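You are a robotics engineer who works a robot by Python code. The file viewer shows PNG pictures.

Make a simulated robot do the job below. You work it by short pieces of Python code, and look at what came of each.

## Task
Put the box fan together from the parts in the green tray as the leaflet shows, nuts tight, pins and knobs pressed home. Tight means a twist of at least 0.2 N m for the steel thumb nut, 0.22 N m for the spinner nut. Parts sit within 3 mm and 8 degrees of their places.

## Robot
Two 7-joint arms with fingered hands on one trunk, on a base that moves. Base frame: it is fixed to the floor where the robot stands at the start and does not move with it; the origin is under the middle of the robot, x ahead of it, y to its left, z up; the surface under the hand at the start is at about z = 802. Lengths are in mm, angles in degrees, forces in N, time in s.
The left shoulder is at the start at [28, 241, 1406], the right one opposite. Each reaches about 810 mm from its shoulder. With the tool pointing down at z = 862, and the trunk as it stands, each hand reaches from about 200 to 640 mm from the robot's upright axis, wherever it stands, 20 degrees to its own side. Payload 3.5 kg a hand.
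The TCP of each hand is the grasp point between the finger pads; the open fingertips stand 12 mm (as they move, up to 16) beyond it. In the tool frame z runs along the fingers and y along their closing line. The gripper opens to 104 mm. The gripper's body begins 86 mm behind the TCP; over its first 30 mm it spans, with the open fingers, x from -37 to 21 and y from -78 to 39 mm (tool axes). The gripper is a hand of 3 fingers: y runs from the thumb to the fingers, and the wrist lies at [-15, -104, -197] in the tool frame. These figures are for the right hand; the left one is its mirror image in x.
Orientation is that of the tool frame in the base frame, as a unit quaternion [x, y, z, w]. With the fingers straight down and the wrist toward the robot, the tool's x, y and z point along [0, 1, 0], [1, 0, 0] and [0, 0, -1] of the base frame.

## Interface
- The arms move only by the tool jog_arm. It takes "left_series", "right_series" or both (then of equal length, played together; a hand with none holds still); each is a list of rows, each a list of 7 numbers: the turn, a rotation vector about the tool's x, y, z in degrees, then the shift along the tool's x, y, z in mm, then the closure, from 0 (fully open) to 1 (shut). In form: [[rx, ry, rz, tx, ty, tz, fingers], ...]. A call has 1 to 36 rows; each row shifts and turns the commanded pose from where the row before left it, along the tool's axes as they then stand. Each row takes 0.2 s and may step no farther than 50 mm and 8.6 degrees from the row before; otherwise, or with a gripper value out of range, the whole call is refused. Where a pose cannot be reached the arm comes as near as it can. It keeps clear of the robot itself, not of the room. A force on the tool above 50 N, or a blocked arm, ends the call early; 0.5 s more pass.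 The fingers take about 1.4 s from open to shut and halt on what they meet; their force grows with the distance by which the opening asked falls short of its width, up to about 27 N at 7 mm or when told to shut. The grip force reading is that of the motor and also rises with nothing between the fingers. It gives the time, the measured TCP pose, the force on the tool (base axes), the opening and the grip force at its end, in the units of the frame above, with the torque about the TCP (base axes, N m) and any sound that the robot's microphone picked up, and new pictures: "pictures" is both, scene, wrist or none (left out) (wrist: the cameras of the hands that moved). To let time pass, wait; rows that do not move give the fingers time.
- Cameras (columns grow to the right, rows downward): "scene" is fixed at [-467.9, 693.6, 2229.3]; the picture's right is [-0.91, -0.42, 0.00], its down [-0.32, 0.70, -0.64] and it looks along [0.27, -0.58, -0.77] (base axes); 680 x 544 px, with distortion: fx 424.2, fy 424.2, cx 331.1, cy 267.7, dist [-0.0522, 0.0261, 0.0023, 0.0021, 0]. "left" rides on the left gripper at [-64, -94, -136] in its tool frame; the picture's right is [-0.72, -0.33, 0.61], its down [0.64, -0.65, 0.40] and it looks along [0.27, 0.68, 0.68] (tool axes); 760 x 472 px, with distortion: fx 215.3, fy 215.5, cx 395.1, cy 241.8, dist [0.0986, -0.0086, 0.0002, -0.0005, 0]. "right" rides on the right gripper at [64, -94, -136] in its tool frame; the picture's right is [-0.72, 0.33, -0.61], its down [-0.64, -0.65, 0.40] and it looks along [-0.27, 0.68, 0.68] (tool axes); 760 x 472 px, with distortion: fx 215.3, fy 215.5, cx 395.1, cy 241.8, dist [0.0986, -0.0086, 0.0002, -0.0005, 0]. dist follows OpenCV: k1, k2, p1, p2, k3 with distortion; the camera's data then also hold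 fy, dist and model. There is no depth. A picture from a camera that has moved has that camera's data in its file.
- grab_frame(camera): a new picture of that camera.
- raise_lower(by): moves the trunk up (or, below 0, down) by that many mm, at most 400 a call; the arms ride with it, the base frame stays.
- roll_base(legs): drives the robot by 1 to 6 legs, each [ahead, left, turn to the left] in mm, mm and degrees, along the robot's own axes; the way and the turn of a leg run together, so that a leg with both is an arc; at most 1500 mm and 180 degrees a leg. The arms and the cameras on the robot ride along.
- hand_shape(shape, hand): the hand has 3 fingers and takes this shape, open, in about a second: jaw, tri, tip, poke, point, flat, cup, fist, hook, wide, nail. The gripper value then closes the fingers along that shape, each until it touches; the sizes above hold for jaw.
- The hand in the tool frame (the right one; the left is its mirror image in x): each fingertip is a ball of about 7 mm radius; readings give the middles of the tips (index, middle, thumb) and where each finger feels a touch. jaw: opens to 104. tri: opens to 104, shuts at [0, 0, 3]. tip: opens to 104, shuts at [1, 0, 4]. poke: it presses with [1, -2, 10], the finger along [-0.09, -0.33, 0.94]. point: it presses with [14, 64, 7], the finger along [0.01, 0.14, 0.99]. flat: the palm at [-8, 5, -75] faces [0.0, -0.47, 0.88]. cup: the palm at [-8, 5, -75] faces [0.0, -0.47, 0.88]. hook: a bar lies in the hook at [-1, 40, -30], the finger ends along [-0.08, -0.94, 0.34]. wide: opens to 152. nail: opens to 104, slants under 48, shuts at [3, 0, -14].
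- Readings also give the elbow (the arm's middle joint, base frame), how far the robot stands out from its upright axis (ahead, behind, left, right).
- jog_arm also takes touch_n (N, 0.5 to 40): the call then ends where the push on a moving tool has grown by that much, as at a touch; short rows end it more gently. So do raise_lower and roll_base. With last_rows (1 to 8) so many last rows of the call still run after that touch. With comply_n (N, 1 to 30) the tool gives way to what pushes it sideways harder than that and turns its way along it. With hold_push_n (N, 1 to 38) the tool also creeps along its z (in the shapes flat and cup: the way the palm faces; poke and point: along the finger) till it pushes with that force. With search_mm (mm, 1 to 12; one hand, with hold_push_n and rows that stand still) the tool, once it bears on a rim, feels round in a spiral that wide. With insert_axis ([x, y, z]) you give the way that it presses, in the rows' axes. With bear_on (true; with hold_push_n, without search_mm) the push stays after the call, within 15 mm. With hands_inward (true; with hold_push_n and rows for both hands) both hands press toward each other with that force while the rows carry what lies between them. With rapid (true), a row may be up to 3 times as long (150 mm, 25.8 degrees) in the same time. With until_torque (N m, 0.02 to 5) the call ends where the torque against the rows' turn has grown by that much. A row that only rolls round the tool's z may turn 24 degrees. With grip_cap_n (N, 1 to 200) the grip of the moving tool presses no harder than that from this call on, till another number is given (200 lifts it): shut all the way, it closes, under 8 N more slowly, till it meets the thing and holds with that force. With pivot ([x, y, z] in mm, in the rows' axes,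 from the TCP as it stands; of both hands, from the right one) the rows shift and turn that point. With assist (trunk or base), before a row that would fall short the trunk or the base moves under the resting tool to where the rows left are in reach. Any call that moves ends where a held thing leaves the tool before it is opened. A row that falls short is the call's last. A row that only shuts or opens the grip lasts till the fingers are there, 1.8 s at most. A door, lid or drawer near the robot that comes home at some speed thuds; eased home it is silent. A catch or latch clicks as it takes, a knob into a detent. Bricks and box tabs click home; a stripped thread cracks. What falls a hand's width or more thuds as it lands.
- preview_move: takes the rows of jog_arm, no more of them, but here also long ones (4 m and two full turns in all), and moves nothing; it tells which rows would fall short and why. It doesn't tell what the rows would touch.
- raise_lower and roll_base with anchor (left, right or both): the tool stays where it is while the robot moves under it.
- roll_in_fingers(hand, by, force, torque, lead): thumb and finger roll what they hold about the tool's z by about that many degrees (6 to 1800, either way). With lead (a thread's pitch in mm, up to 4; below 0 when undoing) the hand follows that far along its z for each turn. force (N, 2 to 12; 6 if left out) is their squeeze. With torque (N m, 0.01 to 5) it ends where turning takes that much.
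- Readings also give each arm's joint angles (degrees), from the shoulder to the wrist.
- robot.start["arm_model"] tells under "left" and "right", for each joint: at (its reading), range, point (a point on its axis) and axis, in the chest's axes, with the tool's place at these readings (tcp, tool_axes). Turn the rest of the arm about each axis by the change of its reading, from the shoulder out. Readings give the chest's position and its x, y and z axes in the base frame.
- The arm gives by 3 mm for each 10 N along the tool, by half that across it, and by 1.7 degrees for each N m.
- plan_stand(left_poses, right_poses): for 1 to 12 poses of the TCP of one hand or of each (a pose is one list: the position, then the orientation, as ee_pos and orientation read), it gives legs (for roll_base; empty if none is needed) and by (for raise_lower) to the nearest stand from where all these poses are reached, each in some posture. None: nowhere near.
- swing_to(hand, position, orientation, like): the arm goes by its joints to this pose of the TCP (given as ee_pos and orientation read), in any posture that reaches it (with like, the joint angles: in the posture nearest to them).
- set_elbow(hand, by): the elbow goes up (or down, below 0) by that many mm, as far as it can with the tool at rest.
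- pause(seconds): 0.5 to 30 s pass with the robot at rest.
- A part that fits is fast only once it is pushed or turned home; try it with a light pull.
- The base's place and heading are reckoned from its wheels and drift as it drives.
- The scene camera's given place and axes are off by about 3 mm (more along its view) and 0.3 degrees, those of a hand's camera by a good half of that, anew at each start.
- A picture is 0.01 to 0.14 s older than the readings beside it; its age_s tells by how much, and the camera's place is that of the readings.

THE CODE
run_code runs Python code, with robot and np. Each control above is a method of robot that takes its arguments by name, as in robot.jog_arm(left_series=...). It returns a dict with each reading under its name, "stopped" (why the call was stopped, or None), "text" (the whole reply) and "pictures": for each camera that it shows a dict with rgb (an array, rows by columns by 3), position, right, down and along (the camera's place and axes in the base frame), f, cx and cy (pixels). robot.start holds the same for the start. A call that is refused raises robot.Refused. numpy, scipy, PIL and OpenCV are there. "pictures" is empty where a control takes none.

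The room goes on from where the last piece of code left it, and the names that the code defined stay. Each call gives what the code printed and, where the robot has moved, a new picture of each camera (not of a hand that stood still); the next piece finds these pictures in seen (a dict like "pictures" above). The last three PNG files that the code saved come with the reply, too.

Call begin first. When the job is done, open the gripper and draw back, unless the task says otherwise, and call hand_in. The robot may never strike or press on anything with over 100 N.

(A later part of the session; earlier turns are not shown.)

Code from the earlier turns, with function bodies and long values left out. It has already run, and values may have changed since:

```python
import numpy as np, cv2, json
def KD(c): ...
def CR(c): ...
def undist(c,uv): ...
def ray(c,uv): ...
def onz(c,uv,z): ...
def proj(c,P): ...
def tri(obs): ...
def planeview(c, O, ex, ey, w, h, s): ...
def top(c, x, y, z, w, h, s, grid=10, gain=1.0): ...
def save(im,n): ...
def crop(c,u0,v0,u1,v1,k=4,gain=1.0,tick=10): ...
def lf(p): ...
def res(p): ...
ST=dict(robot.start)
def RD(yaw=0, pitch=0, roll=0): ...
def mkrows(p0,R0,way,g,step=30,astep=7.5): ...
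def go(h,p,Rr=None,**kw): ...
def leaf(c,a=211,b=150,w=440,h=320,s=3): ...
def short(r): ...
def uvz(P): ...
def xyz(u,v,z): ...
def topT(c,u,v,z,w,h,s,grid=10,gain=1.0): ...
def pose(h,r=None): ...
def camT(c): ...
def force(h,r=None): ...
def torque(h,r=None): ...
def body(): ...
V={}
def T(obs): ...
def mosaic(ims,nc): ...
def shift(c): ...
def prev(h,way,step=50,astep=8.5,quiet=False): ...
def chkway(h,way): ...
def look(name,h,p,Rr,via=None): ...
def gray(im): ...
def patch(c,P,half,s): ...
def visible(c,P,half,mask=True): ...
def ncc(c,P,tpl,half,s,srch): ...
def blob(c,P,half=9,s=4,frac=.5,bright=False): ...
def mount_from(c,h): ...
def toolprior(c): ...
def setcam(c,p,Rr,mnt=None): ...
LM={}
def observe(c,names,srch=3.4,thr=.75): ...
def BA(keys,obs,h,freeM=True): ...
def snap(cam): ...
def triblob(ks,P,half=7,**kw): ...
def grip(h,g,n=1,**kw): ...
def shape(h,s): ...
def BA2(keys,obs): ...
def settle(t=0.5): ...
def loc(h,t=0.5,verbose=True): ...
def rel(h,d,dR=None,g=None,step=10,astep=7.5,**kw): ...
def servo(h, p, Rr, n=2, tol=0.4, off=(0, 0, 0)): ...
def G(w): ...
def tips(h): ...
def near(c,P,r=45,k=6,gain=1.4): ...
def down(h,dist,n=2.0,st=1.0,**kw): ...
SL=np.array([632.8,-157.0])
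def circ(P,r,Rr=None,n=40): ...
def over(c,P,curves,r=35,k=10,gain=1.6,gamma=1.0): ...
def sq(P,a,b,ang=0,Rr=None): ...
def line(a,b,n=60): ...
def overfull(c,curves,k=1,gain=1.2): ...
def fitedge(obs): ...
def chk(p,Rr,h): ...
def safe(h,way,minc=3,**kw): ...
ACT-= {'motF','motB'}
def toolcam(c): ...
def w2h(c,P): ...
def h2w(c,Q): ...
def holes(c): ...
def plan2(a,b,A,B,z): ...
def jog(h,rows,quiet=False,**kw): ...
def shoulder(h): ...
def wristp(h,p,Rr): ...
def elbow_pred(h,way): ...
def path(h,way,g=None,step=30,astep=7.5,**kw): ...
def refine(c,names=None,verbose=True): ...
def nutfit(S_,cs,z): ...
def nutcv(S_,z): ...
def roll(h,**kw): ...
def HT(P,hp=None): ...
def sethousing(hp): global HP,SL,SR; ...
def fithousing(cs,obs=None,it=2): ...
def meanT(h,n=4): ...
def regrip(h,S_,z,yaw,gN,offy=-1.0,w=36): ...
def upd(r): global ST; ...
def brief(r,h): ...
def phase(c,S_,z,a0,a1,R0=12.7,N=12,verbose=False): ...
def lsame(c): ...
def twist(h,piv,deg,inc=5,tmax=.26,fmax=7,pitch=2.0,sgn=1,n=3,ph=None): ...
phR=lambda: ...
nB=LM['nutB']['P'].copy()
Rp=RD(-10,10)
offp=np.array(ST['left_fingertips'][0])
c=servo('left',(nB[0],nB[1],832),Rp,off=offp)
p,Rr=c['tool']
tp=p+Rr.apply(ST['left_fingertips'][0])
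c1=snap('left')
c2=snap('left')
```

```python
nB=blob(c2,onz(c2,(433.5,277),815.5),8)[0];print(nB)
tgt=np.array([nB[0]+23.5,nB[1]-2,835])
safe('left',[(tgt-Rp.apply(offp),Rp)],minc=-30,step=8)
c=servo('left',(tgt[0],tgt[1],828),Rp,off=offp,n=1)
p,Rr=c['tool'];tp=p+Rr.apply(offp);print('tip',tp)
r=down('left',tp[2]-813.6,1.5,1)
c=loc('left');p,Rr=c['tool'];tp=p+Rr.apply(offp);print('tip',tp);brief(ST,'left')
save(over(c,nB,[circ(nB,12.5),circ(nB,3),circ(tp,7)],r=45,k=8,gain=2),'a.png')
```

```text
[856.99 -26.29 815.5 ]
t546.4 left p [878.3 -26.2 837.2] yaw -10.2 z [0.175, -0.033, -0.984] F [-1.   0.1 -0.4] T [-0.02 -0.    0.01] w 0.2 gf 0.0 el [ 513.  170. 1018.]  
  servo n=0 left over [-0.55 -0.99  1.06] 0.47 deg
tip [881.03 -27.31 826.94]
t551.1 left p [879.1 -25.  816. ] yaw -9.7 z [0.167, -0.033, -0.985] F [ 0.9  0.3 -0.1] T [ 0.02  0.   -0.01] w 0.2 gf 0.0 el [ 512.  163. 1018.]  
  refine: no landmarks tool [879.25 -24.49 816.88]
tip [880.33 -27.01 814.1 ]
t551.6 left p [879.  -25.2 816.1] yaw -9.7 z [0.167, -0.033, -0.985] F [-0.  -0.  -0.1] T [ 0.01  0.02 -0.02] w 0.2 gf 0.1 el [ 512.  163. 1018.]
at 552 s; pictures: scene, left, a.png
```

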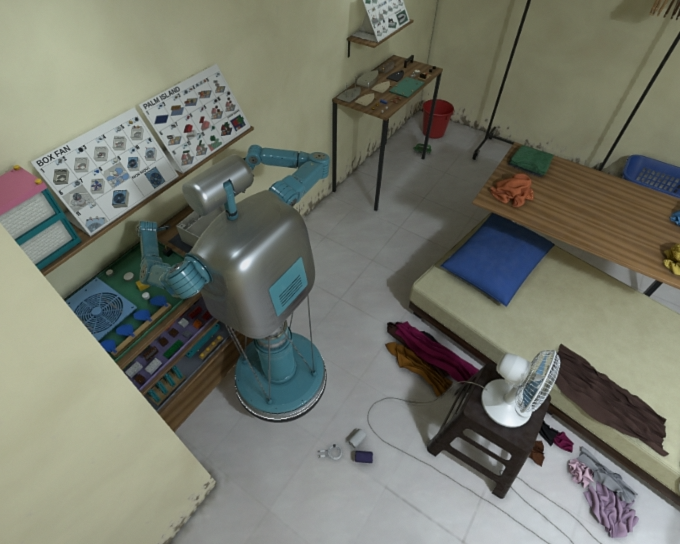

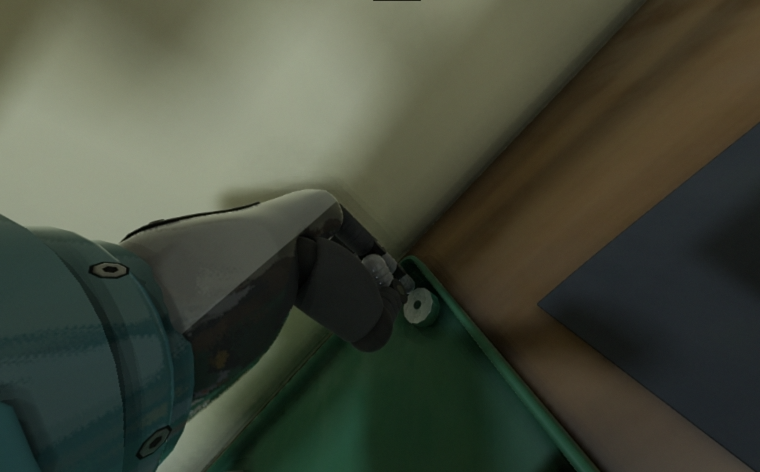

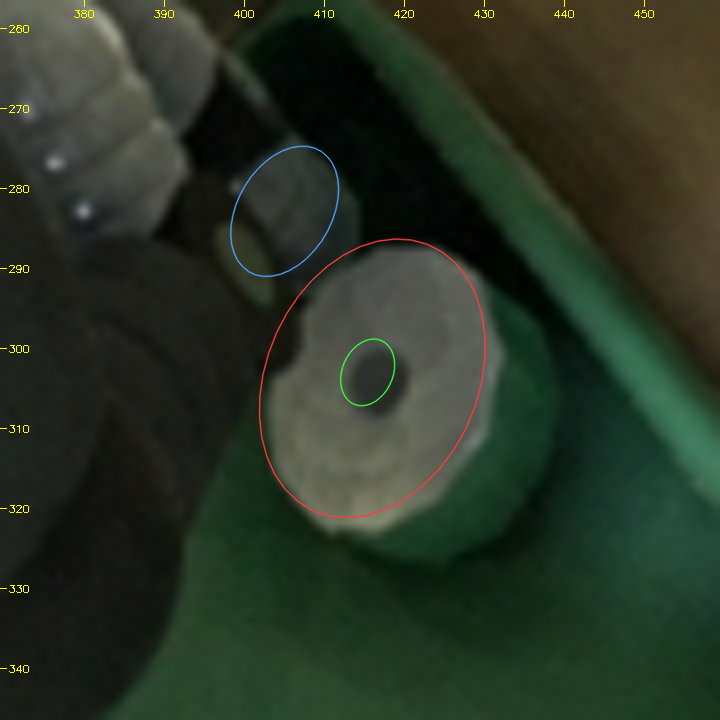

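```python
def nutpos(c,P): 
    Q,d=blob(c,P,8);return Q,d
nB,_=nutpos(c,nB)
goal=np.array([812,2.])
for i in range(9):
    c=snap('left');p,Rr=c['tool'];tp=p+Rr.apply(offp)
    d=goal-nB[:2];L_=np.linalg.norm(d)
    if L_<6: break
    d/=L_
    st_=nB[:2]-d*22;st_[1]=max(st_[1],-32.5)
    dd=nB[:2]-st_;dd/=np.linalg.norm(dd)
    e=st_-tp[:2];ps=min(9,L_)
    p0,R0=pose('left')
    w1=p0+[e[0],e[1],813.6-tp[2]];w2=w1+np.r_[dd*(ps+2),0]
    r=jog('left',mkrows(p0,R0,[(w1,None),(w2,None)],0,step=2.5),touch_n=5,quiet=True)
    settle(.5);c=snap('left')
    nB,dm=nutpos(c,nB+np.r_[dd*ps,0]);print(i,'nut',nB,round(dm,1),r['stopped'])
    if r['stopped'] or not 4.3<dm<7.5: break
save(crop(c,360,240,460,340,7,2),'a.png')
```

```text
0 nut [853.1  -18.76 815.5 ] 13.1 None
at 554 s; pictures: scene, left, a.png
```

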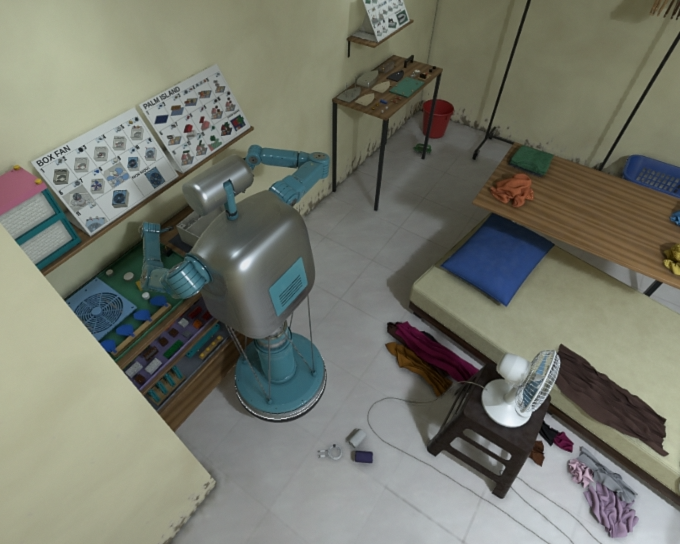

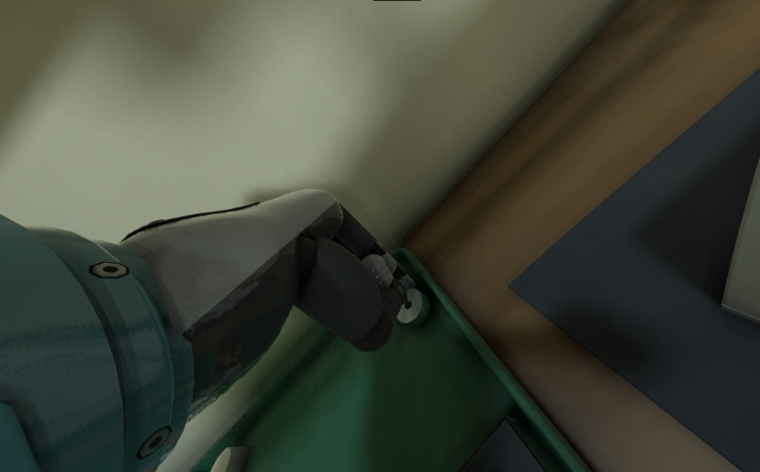

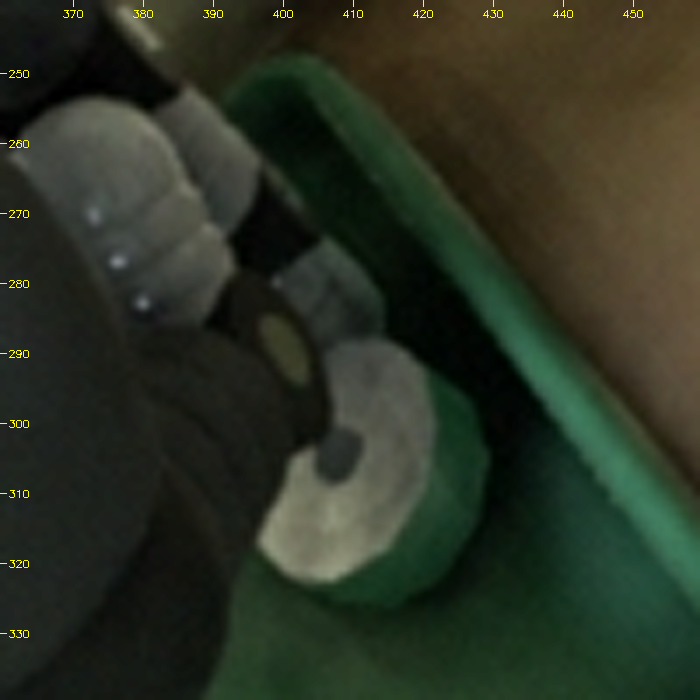

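```python
nB=onz(c,(408,304.5),815.5);p,Rr=c['tool'];tp=p+Rr.apply(offp);d=nB[:2]-tp[:2];print(nB,tp,np.linalg.norm(d));d/=np.linalg.norm(d)
r=rel('left',np.r_[d*14,0],step=2.5,touch_n=5)
c1=snap('left')
r=rel('left',np.r_[-d*2,22],step=5)
settle();c2=snap('left')
save(np.hstack([crop(c,360,250,460,350,7,2) for c in(c1,c2)]),'a.png')
```

```text
[844.39 -22.51 815.5 ] [863.39 -28.95 814.68] 20.05891059973448
t555.9 left p [849.8 -22.2 816.7] yaw -9.7 z [0.167, -0.033, -0.985] F [ 0.2  1.1 -0.4] T [ 0.01 -0.02  0.03] w 0.2 gf 0.0 el [498. 185. 995.]  
t557.4 left p [851.3 -22.7 838.9] yaw -9.7 z [0.168, -0.031, -0.985] F [-0.4  0.3  1.3] T [-0.   -0.03  0.01] w 0.2 gf 0.1 el [ 498.  186. 1002.]
at 558 s; pictures: scene, left, a.png
```

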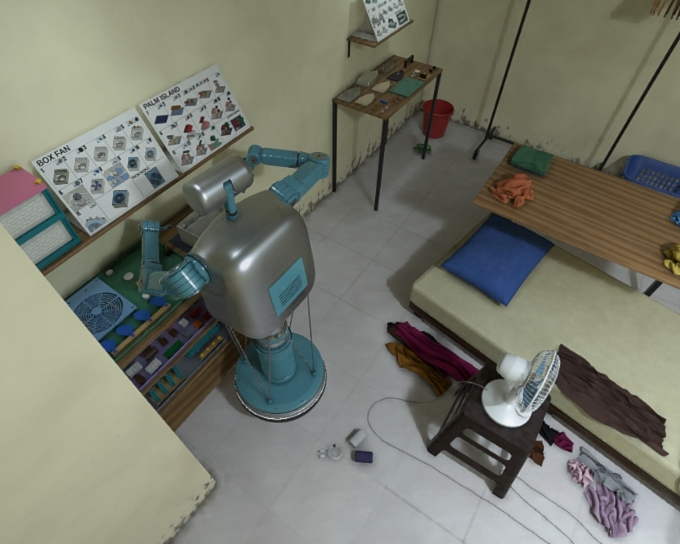

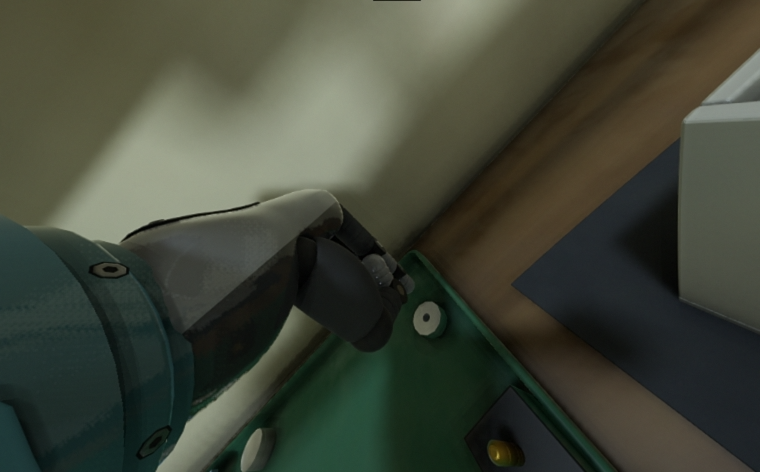

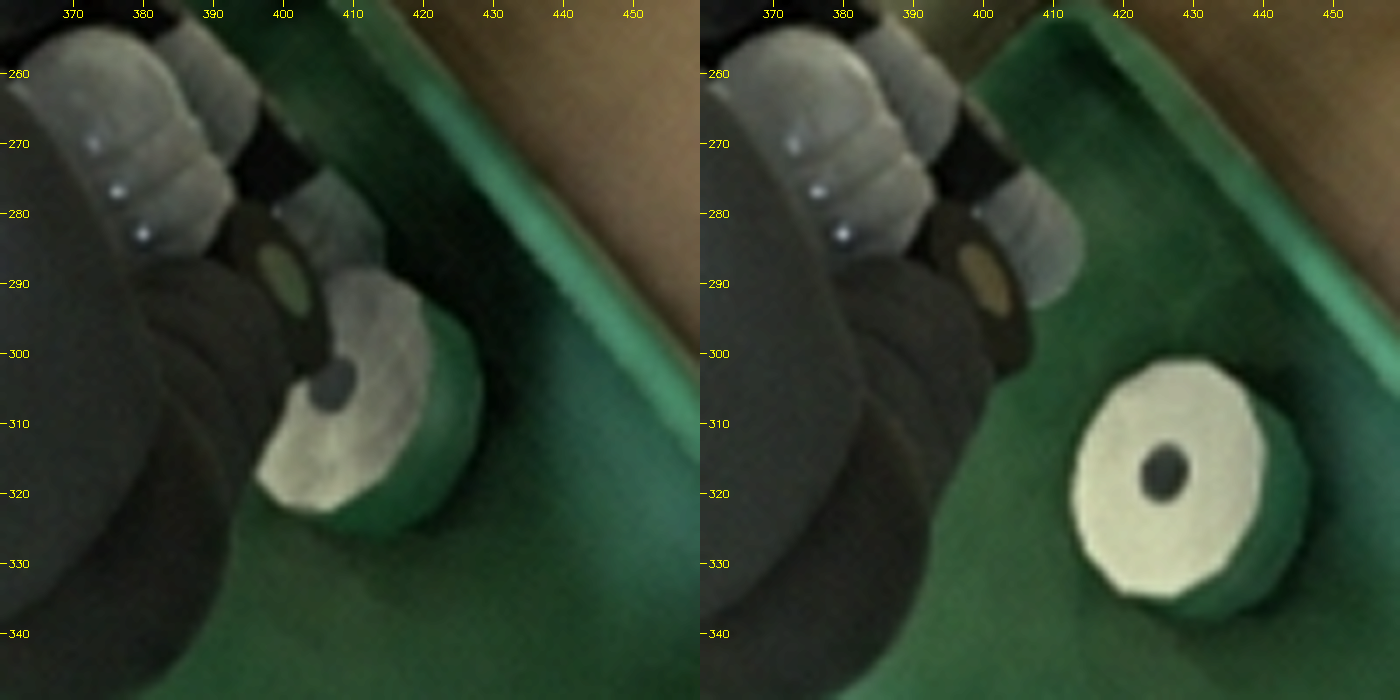

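```python
nB=blob(c2,onz(c2,(426,317),815.5),8)[0];print(nB)
safe('left',[((830,0,860),RD(-5,5)),((805,20,870),RD(0))],minc=0)
shape('left','tri');grip('left',G(42))
LM['nutB']['P']=nB.copy();V['n2']=c2
c=loc('left');V['n3']=c
nB2=blob(c,nB,8)[0];print(nB2);nB=(nB+nB2)/2;LM['nutB']['P']=nB.copy();ACT.add('nutB')
safe('left',[((nB[0],nB[1],845),RD(5))],step=15)
c=servo('left',(nB[0],nB[1],828),RD(5),n=2,off=(0,-.8,0))
p,_=c['tool']
rel('left',np.array([nB[0]+.8,nB[1],817.3])-p,step=3)
c0=loc('left');brief(ST,'left')
t=toolcam(c0);print('nut in hand frame',blob(t,w2h(c0,nB),8))
save(crop(c0,355,235,455,335,7,2.0),'a.png')
```

```text
[830.57 -17.57 815.5 ]
t559.1 left p [804.4  19.9 871. ] yaw -0.2 z [0.003, 0.0, -1.0] F [-0.8  0.4  0. ] T [-0.   -0.03 -0.01] w 0.2 gf 0.0 el [499. 216. 999.]  
t561.7 left p [804.7  20.  871. ] yaw -0.2 z [0.001, 0.002, -1.0] F [-0.1  0.2  0.1] T [0.03 0.01 0.02] w 41.2 gf 0.1 el [497. 217. 999.]  
  refine: no landmarks tool [804.14  20.19 870.74]
[830.69 -17.41 815.5 ]
t563.4 left p [831.3 -17.7 846. ] yaw 5.2 z [-0.002, -0.003, -1.0] F [ 0.8 -0.3 -0.2] T [-0.03 -0.02  0.02] w 41.2 gf 0.0 el [ 508.  165. 1012.]  
  servo n=1 left over [ 0.14 -0.29 -0.36] 0.47 deg
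t567.4 left p [832.4 -18.2 817.4] yaw 4.7 z [-0.002, 0.007, -1.0] F [0.1 0.1 1. ] T [ 0.    0.04 -0.01] w 41.2 gf 0.1 el [ 507.  156. 1008.]  
  refine n=1 med 0.12 corr [-0.15 -0.15 -0.18  0.   -0.   -0.  ] tool [831.51 -18.1  817.89]
t567.9 left p [832.4 -18.3 817.6] yaw 4.6 z [-0.002, 0.007, -1.0] F [ 0.2 -0.1  0.1] T [-0.02  0.02  0.03] w 41.2 gf 0.1 el [ 504.  157. 1007.]  
nut in hand frame (array([-0.76,  0.76, -2.4 ]), np.float64(6.076507779746499))
at 568 s; pictures: scene, left, a.png
```

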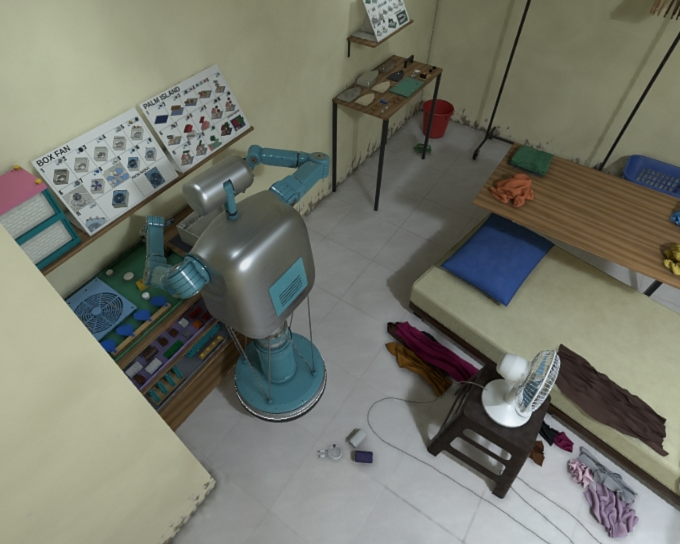

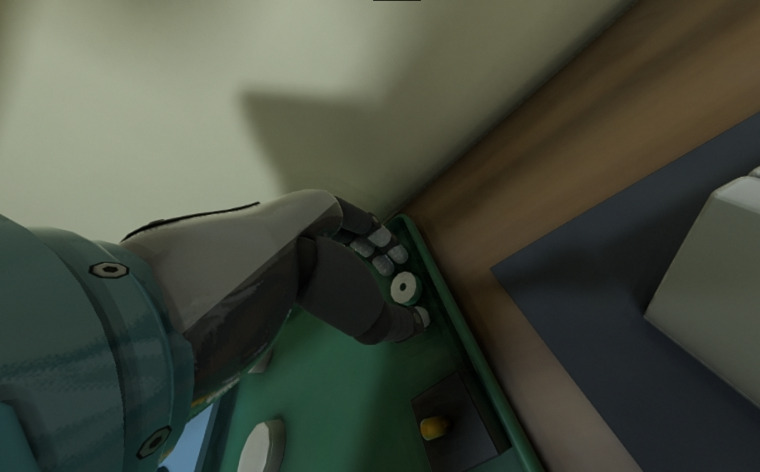

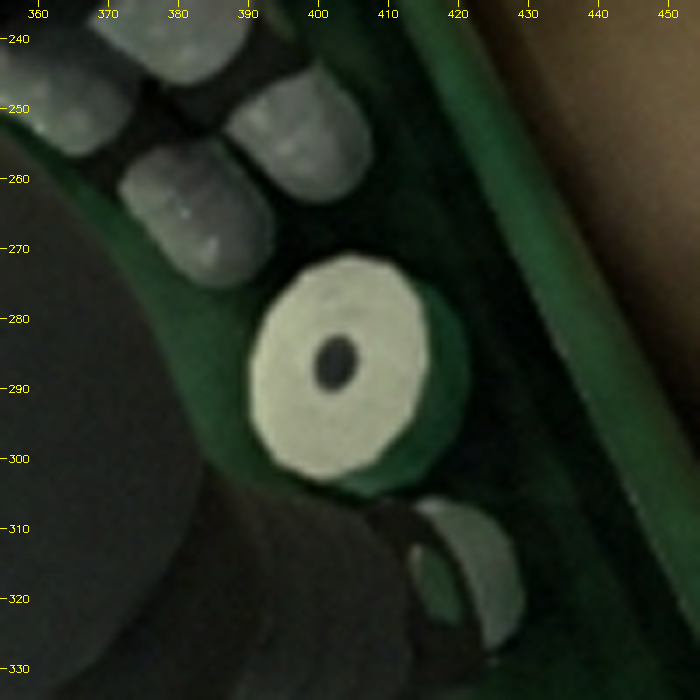

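```python
rel('left',(0,.5,-.7))
c0=loc('left');NH=blob(toolcam(c0),w2h(c0,nB),8)[0];print(NH)
r=grip('left',1.0,grip_cap_n=6)
r=settle(0.6);brief(r,'left');ACT.discard('nutB')
assert 14<ST['left_grip_width']<20
r=rel('left',(0,0,30),step=6)
for yaw in(25,15,5,-5,-15): print(yaw,prev('left',[((780,0,875),None),((720,0,935),None),((*SL,940),RD(yaw)),((*SL,836),RD(yaw))],quiet=True))
safe('left',[((785,0,872),None),((720,0,935),RD(0)),((*SL,940),RD(-10)),((*SL,870),RD(-10))])
c=loc('left');NH=blob(toolcam(c),NH,8)[0];print(NH)
off=np.array([NH[1],NH[0],0])
c=servo('left',(*SL,850),RD(-10),off=off);cr=loc('right',0);brief(ST,'left')
cv=[circ(NH,12.5),circ(NH-[0,0,10],12.5),circ(NH,3)]
cw=[h2w(c,q) for q in cv]+[circ((*SL,834),3),circ((*SL,822),3)]
save(np.hstack([over(c,(*SL,838),cw,gain=1.8),over(cr,(*SL,838),cw,gain=1.8)]),'a.png')
```

```text
t568.4 left p [831.4 -17.1 816.3] yaw 4.7 z [0.0, 0.007, -1.0] F [-0.4 -0.1 -0.8] T [0.02 0.03 0.02] w 41.2 gf 0.1 el [ 504.  156. 1009.]  
  refine n=1 med 0.04 corr [ 0.04 -0.08 -0.01 -0.   -0.   -0.  ] tool [831.07 -16.95 816.58]
[-0.5  -0.47 -1.08]
t570.4 left p [831.4 -17.3 816.5] yaw 4.7 z [0.0, 0.007, -1.0] F [0.3 0.  0.2] T [-0.05 -0.01 -0.03] w 15.3 gf 5.3 el [ 504.  156. 1009.] touch [[-6.0, 8.8, 4.4], [6.4, 9.5, 3.6], [1.2, -14.5, 3.0]] 
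t571.0 left p [831.3 -17.3 816.5] yaw 4.7 z [0.0, 0.007, -1.0] F [-0.   0.   0.3] T [-0.04 -0.07 -0.01] w 15.2 gf 5.6 el [ 504.  156. 1009.] touch [[-6.2, 9.9, 3.1], [7.6, 8.3, 3.9], [1.0, -13.4, 3.5]] 
t572.4 left p [832.  -18.4 846.5] yaw 4.7 z [0.002, 0.009, -1.0] F [-0.8  0.8 -0.6] T [ 0.05 -0.03 -0.02] w 15.2 gf 6.0 el [ 506.  160. 1013.] touch [[-5.8, 8.9, 3.6], [8.1, 8.8, 3.6], [0.8, -13.9, 3.8]] 
25 True
15 True
5 True
-5 True
-15 True
t576.4 left p [ 596.5 -176.4  873.1] yaw -9.9 z [-0.006, -0.003, -1.0] F [-0.8 -0.3 -1.1] T [0.01 0.03 0.03] w 18.1 gf 6.0 el [ 531.  134. 1057.] touch [[-5.9, 8.7, 4.6], [6.6, 9.7, 3.3], [2.2, -13.1, 2.8]] 
  refine n=8 med 0.35 corr [-0.54 -0.63 -1.15  0.04  0.05 -0.06] tool [ 596.   -176.94  871.86]
[-0.3   1.06 -1.08]
  servo n=7 left over [-0.15  0.18  0.26] 0.33 deg
  refine n=8 med 0.21 corr [ 1.08  0.08 -0.32 -0.02  0.09 -0.11] tool [ 650.15 -420.26  950.41]
t579.7 left p [ 597.8 -177.7  849.4] yaw -10.4 z [0.001, 0.004, -1.0] F [-0.4 -0.2 -0.4] T [-0.04 -0.02  0.03] w 16.6 gf 6.0 el [ 528.  132. 1044.] touch [[-6.6, 9.2, 4.3], [7.8, 8.9, 4.5], [1.2, -12.7, 2.5]]
at 580 s; pictures: scene, left, a.png
```

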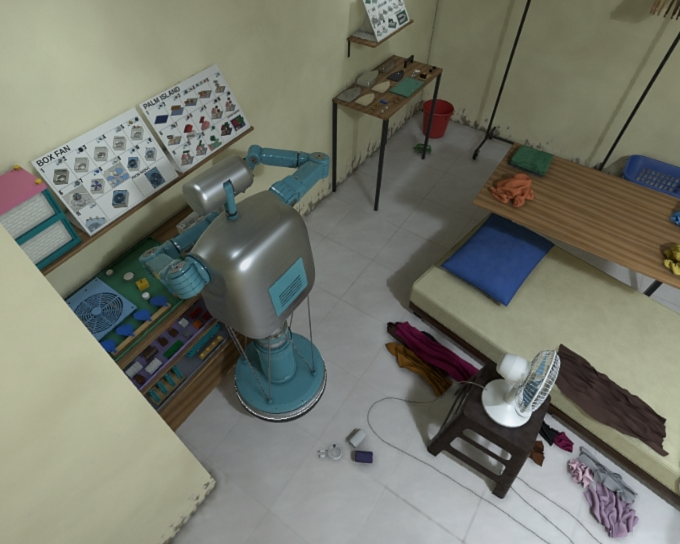

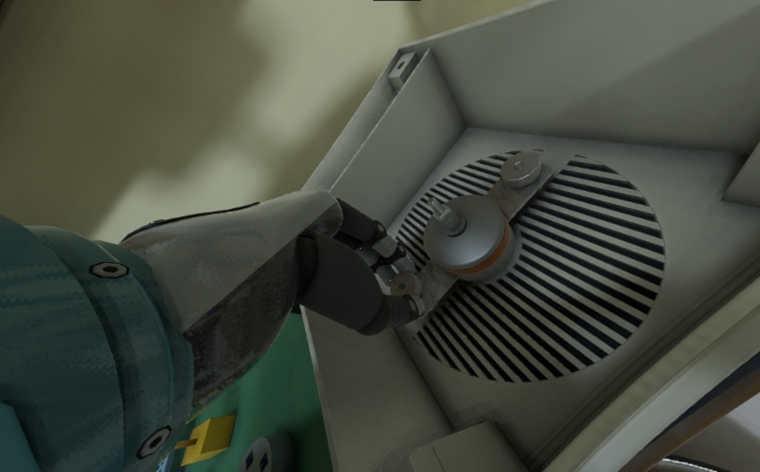

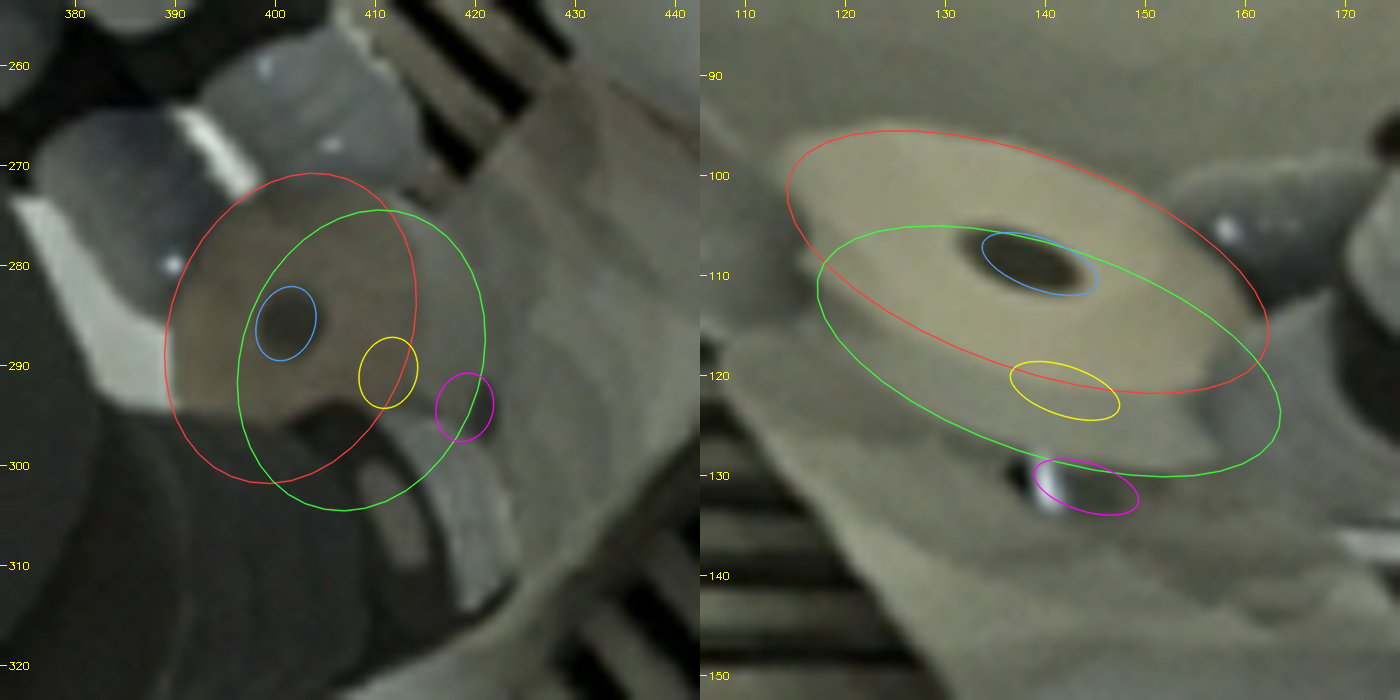

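```python
safe('left',[(np.array([*SL,852])-RD(22).apply(off),RD(22))])
c=servo('left',(SL[0]+.3,SL[1],849),RD(22),off=off)
r=down('left',12,2.5,.5)
r=settle();brief(r,'left')
c=loc('left',0)
if c['tool'][0][2]<842:
    r=jog('left',[[0,0,5,0,0,0,1.0]]*9,hold_push_n=3,pivot=[float(off[0]),float(off[1]),5.0])
    r=settle();brief(r,'left');c=loc('left',0)
cr=loc('right',0)
cw=[h2w(c,q) for q in cv]+[circ((*SL,834),3),circ((*SL,822),3)]
save(np.hstack([over(c,(*SL,838),cw,gain=1.8),over(cr,(*SL,838),cw,gain=1.8)]),'a.png')
```

```text
t581.1 left p [ 596.2 -177.   853.3] yaw 22.1 z [-0.001, -0.002, -1.0] F [ 0.2  0.1 -0.3] T [-0.01  0.02  0.03] w 16.6 gf 5.6 el [ 507.   76. 1040.] touch [[-6.2, 9.2, 3.6], [7.6, 8.5, 4.3], [0.6, -12.6, 3.3]] 
  servo n=5 left over [-0.24  0.64 -0.78] 0.35 deg
t588.6 left p [ 598.6 -177.8  838.1] yaw 22.1 z [0.006, 0.003, -1.0] F [-0.7  1.1  1.6] T [ 0.01 -0.02  0.04] w 18.1 gf 6.3 el [ 502.   77. 1034.] touch [[-6.0, 9.6, 4.1], [7.2, 9.8, 4.4], [0.8, -13.5, 3.7]] 
t589.1 left p [ 598.6 -177.7  838.1] yaw 22.1 z [0.005, 0.004, -1.0] F [0.3 0.5 1.9] T [-0.02 -0.02  0.  ] w 18.0 gf 5.9 el [ 502.   77. 1034.] touch [[-6.8, 8.1, 3.3], [7.6, 8.5, 4.0], [1.3, -12.7, 3.0]] 
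  refine n=5 med 0.21 corr [-0.11 -0.34 -0.12  0.02 -0.01 -0.04] tool [ 598.12 -177.47  838.53]
t591.3 left p [ 597.4 -177.2  837. ] yaw -23.4 z [0.003, 0.005, -1.0] F [0.5 0.2 2.2] T [ 0.02 -0.03  0.  ] w 17.8 gf 6.4 el [ 531.  155. 1052.] touch [[-7.2, 9.6, 3.9], [7.1, 10.1, 3.7], [1.0, -13.4, 2.9]] 
t591.8 left p [ 597.4 -177.2  837. ] yaw -23.4 z [0.003, 0.005, -1.0] F [0.  0.2 2.4] T [-0.01 -0.04  0.02] w 17.8 gf 5.7 el [ 531.  154. 1051.] touch [[-6.9, 9.5, 3.9], [6.7, 9.6, 3.4], [1.1, -12.7, 2.9]] 
  refine n=7 med 0.11 corr [-0.32 -1.14 -0.03 -0.07  0.04 -0.18] tool [ 597.33 -178.23  837.64]
  refine n=9 med 0.29 corr [ 1.96  0.22 -0.49  0.07  0.15 -0.22] tool [ 650.92 -420.09  950.35]
at 592 s; pictures: scene, left, a.png
```

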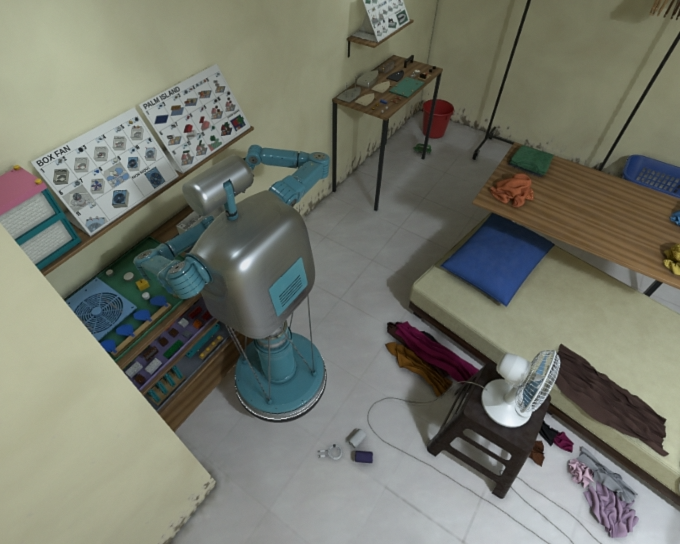

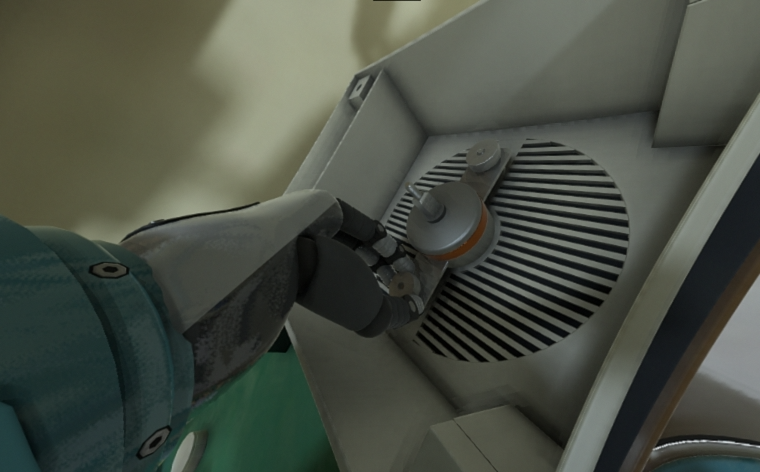

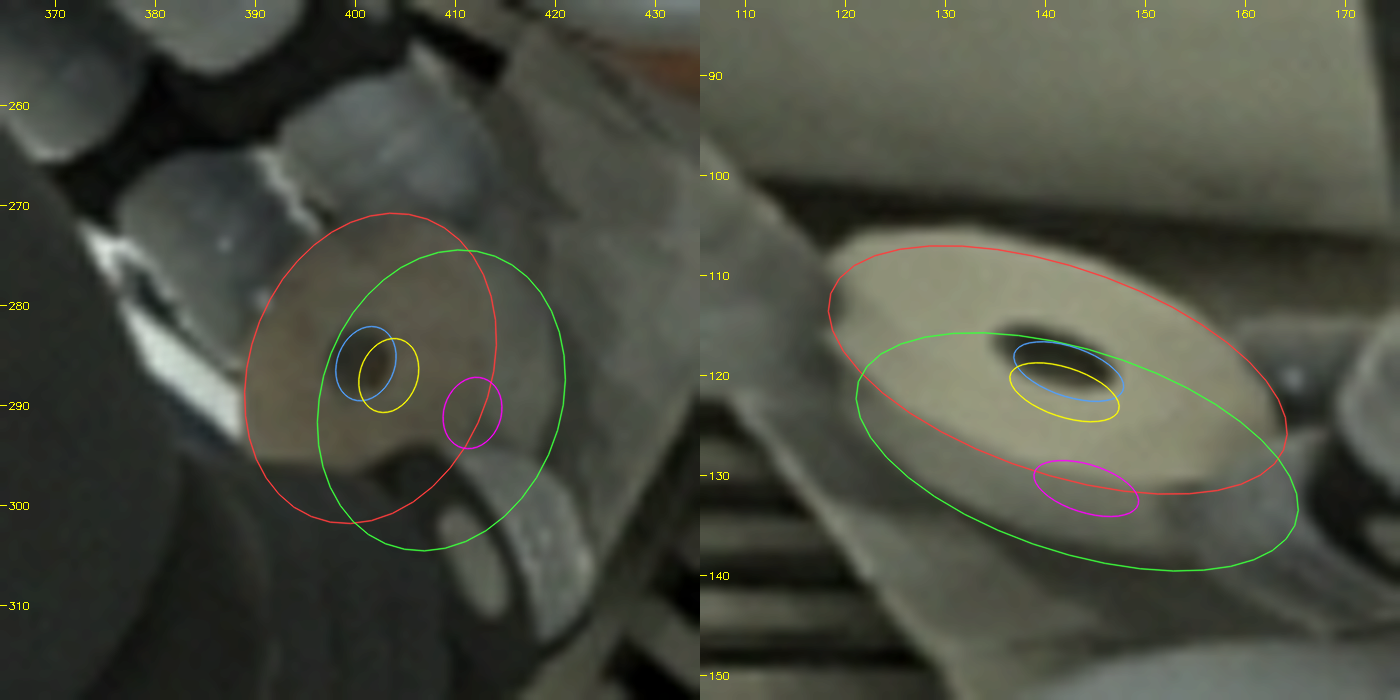

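```python
def regrip(h,S_,z,yaw,gN,offy=-1.0,w=36,ns=1,verbose=False):
    grip(h,G(w),quiet=True)
    c=loc(h,verbose=False);p,Rr=c['tool'];Rt=RD(yaw)
    rel(h,np.array([*S_,z+.8])-Rt.apply([0,offy,0])-p,Rt*Rr.inv(),astep=8,quiet=True)
    for i in range(ns+2):
        c=loc(h,verbose=False);pt,Rc=c['tool'];d=np.array([*S_,z])-Rt.apply([0,offy,0])-pt
        if np.linalg.norm(d)<.7 or i==ns+1: break
        rel(h,d,quiet=True)
    grip(h,1.0,grip_cap_n=min(7,gN),quiet=True);settle(.5)
    if gN>7: grip(h,1.0,2,grip_cap_n=gN,quiet=True);settle(1.0)
    if verbose: brief(ST,h)
    c=loc(h,0,verbose=False);q=w2h(c,(*S_,z-2))
    return (q[1],q[0])
def stroke(h,piv,deg,pitch=2.0,sgn=1,ut=.08):
    k=int(round(deg/6));a=deg/k
    y0=pose(h)[1]
    r=jog(h,[[0,0,sgn*a,0,0,pitch*a/360,1.0]]*k,pivot=[float(piv[0]),float(piv[1]),4.0],quiet=True,until_torque=ut)
    F,T_=meanT(h,2);turned=np.degrees((y0.inv()*pose(h)[1]).magnitude())
    return turned,F,T_,r['stopped']
tot=0;ztop=837.3
for i in range(8):
    z=max(835.7,ztop-tot/360*2+1.0)
    piv=regrip('left',SL,z,22,7)
    a,F,T_,st=stroke('left',piv,48,ut=.12);tot+=a
    print(i,'piv',np.round(piv,1),'turned %.0f'%a,'F',F,'Tz %.3f'%T_[2],'w',ST['left_grip_width'],st)
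    if st or T_[2]>.06 or np.hypot(F[0],F[1])>5: break
grip('left',G(36));c=loc('left');cr=snap('right');fithousing([c,cr]);c=refine(c);cr=refine(cr)
save(np.hstack([over(cc,(*SL,830),nutcv(SL,835),gain=1.8) for cc in(c,cr)]),'a.png')
```

```text
0 piv [ 0.8 -1.3] turned 48 F [-2.12 -1.94  0.21] Tz 0.025 w 16.1 None
1 piv [ 0.5 -1.3] turned 48 F [-0.47 -0.71  0.13] Tz 0.020 w 16.5 None
2 piv [-0.4 -0.8] turned 48 F [ 0.66  0.1  -0.07] Tz 0.030 w 16.1 None
3 piv [-0.5 -1.7] turned 48 F [ 0.7  -0.82  0.08] Tz 0.035 w 20.9 None
4 piv [ 0.2 -0.6] turned 48 F [-2.26 -1.63  0.18] Tz 0.040 w 15.1 None
5 piv [ 0.3 -1.4] turned 48 F [-0.26 -1.02  0.04] Tz 0.010 w 15.3 None
6 piv [-0.  -0.6] turned 48 F [-0.05 -0.46 -0.15] Tz 0.020 w 14.3 None
7 piv [ 0.7 -0.9] turned 48 F [ 2.62 -2.59 -0.1 ] Tz 0.045 w 18.0 None
t678.1 left p [ 597.2 -177.8  836.7] yaw -26.0 z [-0.008, 0.001, -1.0] F [ 1.  -0.8 -0.3] T [ 0.   -0.01  0.  ] w 34.6 gf 0.0 el [ 531.  163. 1051.]  
  refine n=7 med 0.20 corr [-0.71 -0.32 -0.14 -0.09  0.07 -0.12] tool [ 596.47 -177.9   836.98]
housing [-33.16 -19.89   2.47] n [6, 9] cost 15.5
  refine n=6 med 0.16 corr [-0.72 -0.16 -0.01 -0.05  0.11  0.21] tool [ 596.45 -177.74  837.1 ]
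  refine n=8 med 0.17 corr [ 0.11  0.16 -0.33  0.03  0.04  0.21] tool [ 649.18 -420.18  950.4 ]
at 679 s; pictures: scene, left, a.png
```

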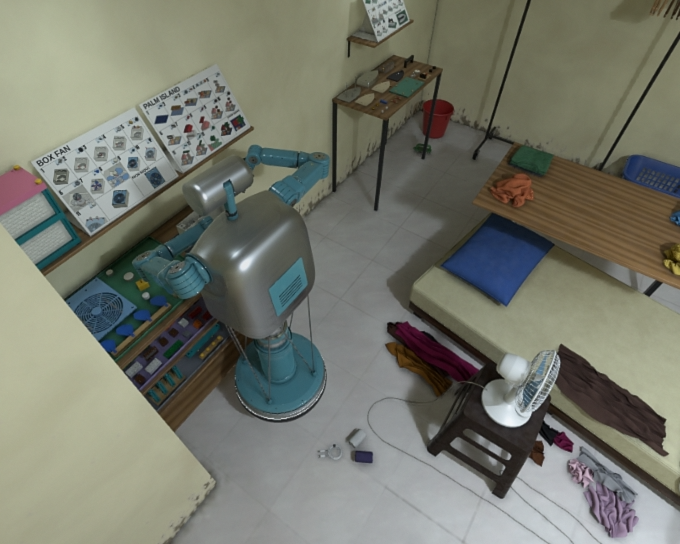

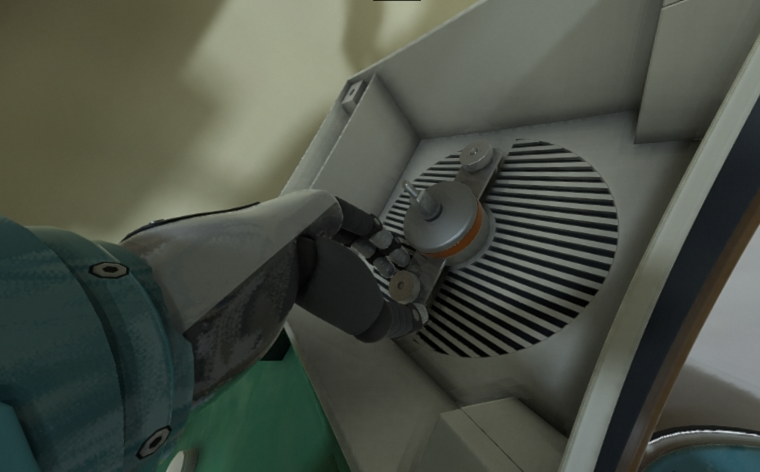

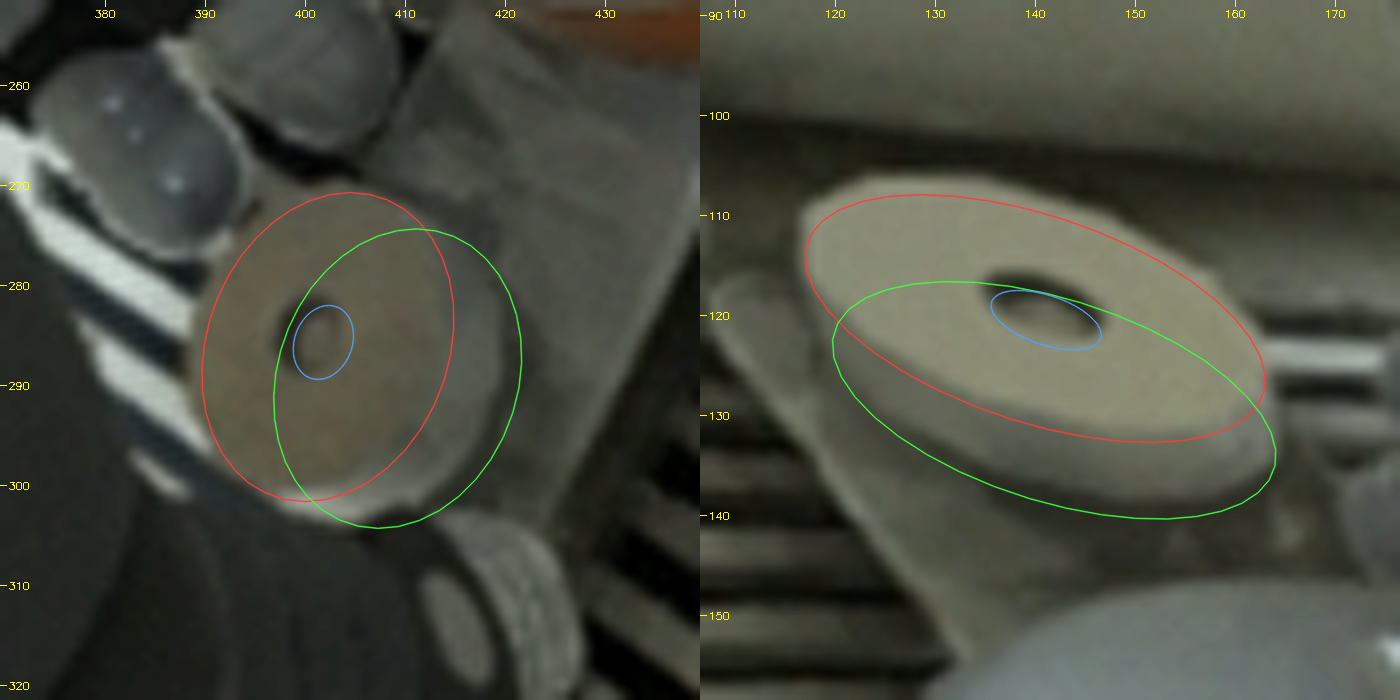

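```python
tot=0;ztop=836.2
for i in range(12):
    z=max(835.7,ztop-tot/360*1.6+1.0)
    piv=regrip('left',SL,z,22,7)
    a,F,T_,st=stroke('left',piv,48,ut=.12);tot+=a
    print(i,'piv',np.round(piv,1),'turned %.0f'%a,'F',F,'Tz %.3f'%T_[2],'w',ST['left_grip_width'],st)
    if st or T_[2]>.07 or np.hypot(F[0],F[1])>5: break
grip('left',G(36));c=loc('left');cr=snap('right');fithousing([c,cr]);c=refine(c);cr=refine(cr)
save(np.hstack([over(cc,(*SL,830),nutcv(SL,834),gain=1.8) for cc in(c,cr)]),'a.png')
```

```text
0 piv [ 0.2 -1.3] turned 48 F [ 2.29 -2.67  0.22] Tz 0.020 w 15.7 None
1 piv [-0.5 -0.2] turned 48 F [-1.77 -1.73  0.17] Tz 0.030 w 15.6 None
2 piv [0.1 0.2] turned 48 F [-1.51 -1.03  0.19] Tz 0.025 w 19.4 None
3 piv [-0.3 -1.4] turned 48 F [ 0.59 -0.57 -0.04] Tz 0.020 w 18.2 None
4 piv [ 1.  -1.5] turned 48 F [-0.35 -0.71  0.18] Tz 0.010 w 16.4 None
5 piv [-0.2 -1.6] turned 48 F [ 1.51  0.14 -0.08] Tz 0.015 w 15.6 None
6 piv [ 0.3 -1.1] turned 48 F [ 0.8  -0.05  0.08] Tz 0.030 w 16.7 None
7 piv [ 0.4 -0.8] turned 48 F [0.15 0.01 0.62] Tz 0.025 w 17.5 None
8 piv [ 0.3 -0.4] turned 48 F [-0.05 -0.37  0.18] Tz 0.025 w 17.2 None
9 piv [ 0.8 -1.3] turned 48 F [-0.11 -1.19 -0.03] Tz 0.025 w 16.7 None
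10 piv [ 0.4 -0.9] turned 48 F [-0.16 -0.66  0.05] Tz 0.045 w 15.9 None
11 piv [ 0.2 -0.4] turned 48 F [-2.18 -1.75 -0.21] Tz 0.050 w 16.9 None
t802.0 left p [ 599.1 -175.5  835.7] yaw -25.9 z [0.002, 0.001, -1.0] F [-0.9 -0.8 -0. ] T [ 0.05  0.02 -0.01] w 34.2 gf 0.1 el [ 530.  163. 1049.]  
  refine n=7 med 0.27 corr [-0.57 -1.13 -0.78 -0.03  0.08  0.1 ] tool [ 598.09 -176.59  835.3 ]
housing [-32.93 -19.31   2.54] n [6, 9] cost 15.1
  refine n=6 med 0.14 corr [-0.28 -0.55 -0.5   0.04  0.13  0.07] tool [ 598.37 -176.    835.59]
  refine n=8 med 0.18 corr [ 0.4   0.55 -0.87 -0.06  0.1   0.18] tool [ 649.41 -419.81  949.85]
at 803 s; pictures: scene, a.png
```

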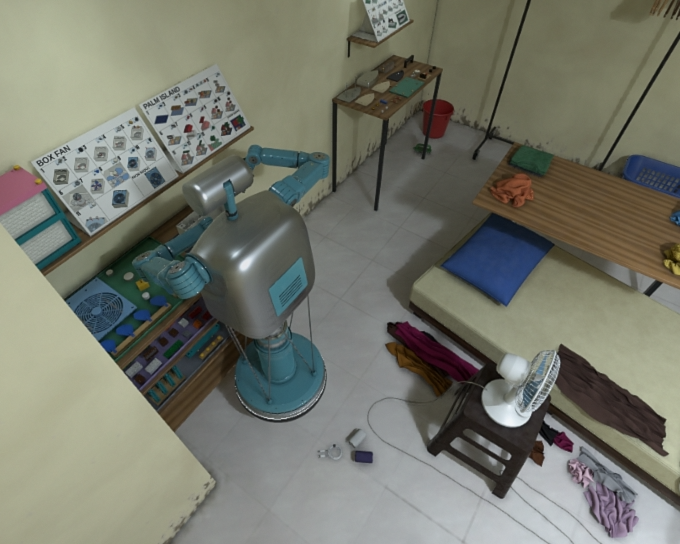

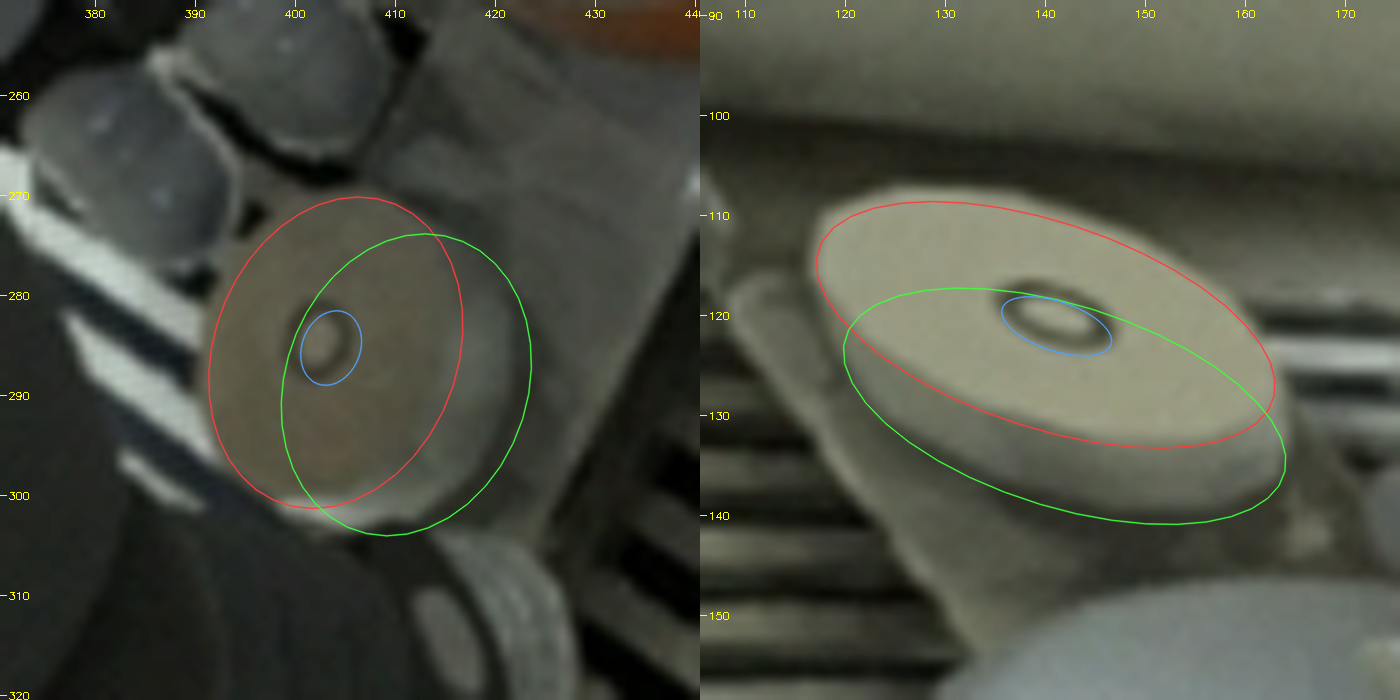

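```python
tot=0
for i in range(8):
    piv=regrip('left',SL,835.6,22,14)
    a,F,T_,st=stroke('left',piv,48,pitch=1.0,ut=.17);tot+=a
    print(i,'piv',np.round(piv,1),'turned %.0f'%a,'F',F,'Tz %.3f'%T_[2],'w',ST['left_grip_width'],st)
    if st or T_[2]>.11 or np.hypot(F[0],F[1])>5: break
grip('left',G(36));c=loc('left');cr=snap('right');fithousing([c,cr]);c=refine(c);cr=refine(cr)
save(np.hstack([over(cc,(*SL,830),nutcv(SL,834),gain=1.8) for cc in(c,cr)]),'a.png')
```

```text
0 piv [ 0.5 -0.4] turned 48 F [-1.17 -2.86 -0.07] Tz 0.005 w 17.5 None
1 piv [ 0.3 -1. ] turned 48 F [-0.3  -0.15  0.19] Tz 0.030 w 17.6 None
2 piv [ 0.3 -1.9] turned 48 F [ 0.02 -0.78  0.09] Tz 0.020 w 15.7 None
3 piv [ 0.1 -0.3] turned 47 F [-2.12 -1.58  0.04] Tz 0.030 w 17.3 None
4 piv [ 0.4 -1.3] turned 48 F [-0.67 -0.13  0.29] Tz 0.035 w 15.3 None
5 piv [ 0.7 -0.4] turned 48 F [-0.46 -0.19 -0.01] Tz 0.015 w 17.9 None
6 piv [ 0.5 -0.3] turned 48 F [-2.51 -1.78  0.34] Tz 0.020 w 17.1 None
7 piv [-0.1  0. ] turned 48 F [-1.9  -1.6  -0.05] Tz 0.025 w 18.5 None
t900.1 left p [ 599.1 -175.8  835.1] yaw -26.1 z [-0.006, -0.002, -1.0] F [-0.8 -0.9  0.4] T [ 0.04 -0.03  0.  ] w 35.9 gf 0.0 el [ 531.  164. 1047.]  
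  refine n=5 med 0.29 corr [-1.81 -0.4  -0.53 -0.04  0.11 -0.05] tool [ 596.89 -175.63  835.09]
housing [-32.1  -19.18   2.61] n [6, 9] cost 25.9
  refine n=5 med 0.28 corr [-1.05 -0.33 -0.6  -0.05  0.09 -0.09] tool [ 597.65 -175.55  835.02]
  refine n=9 med 0.22 corr [ 1.81  0.49 -0.59  0.05  0.13 -0.04] tool [ 650.88 -419.86  950.18]
at 901 s; pictures: scene, a.png
```

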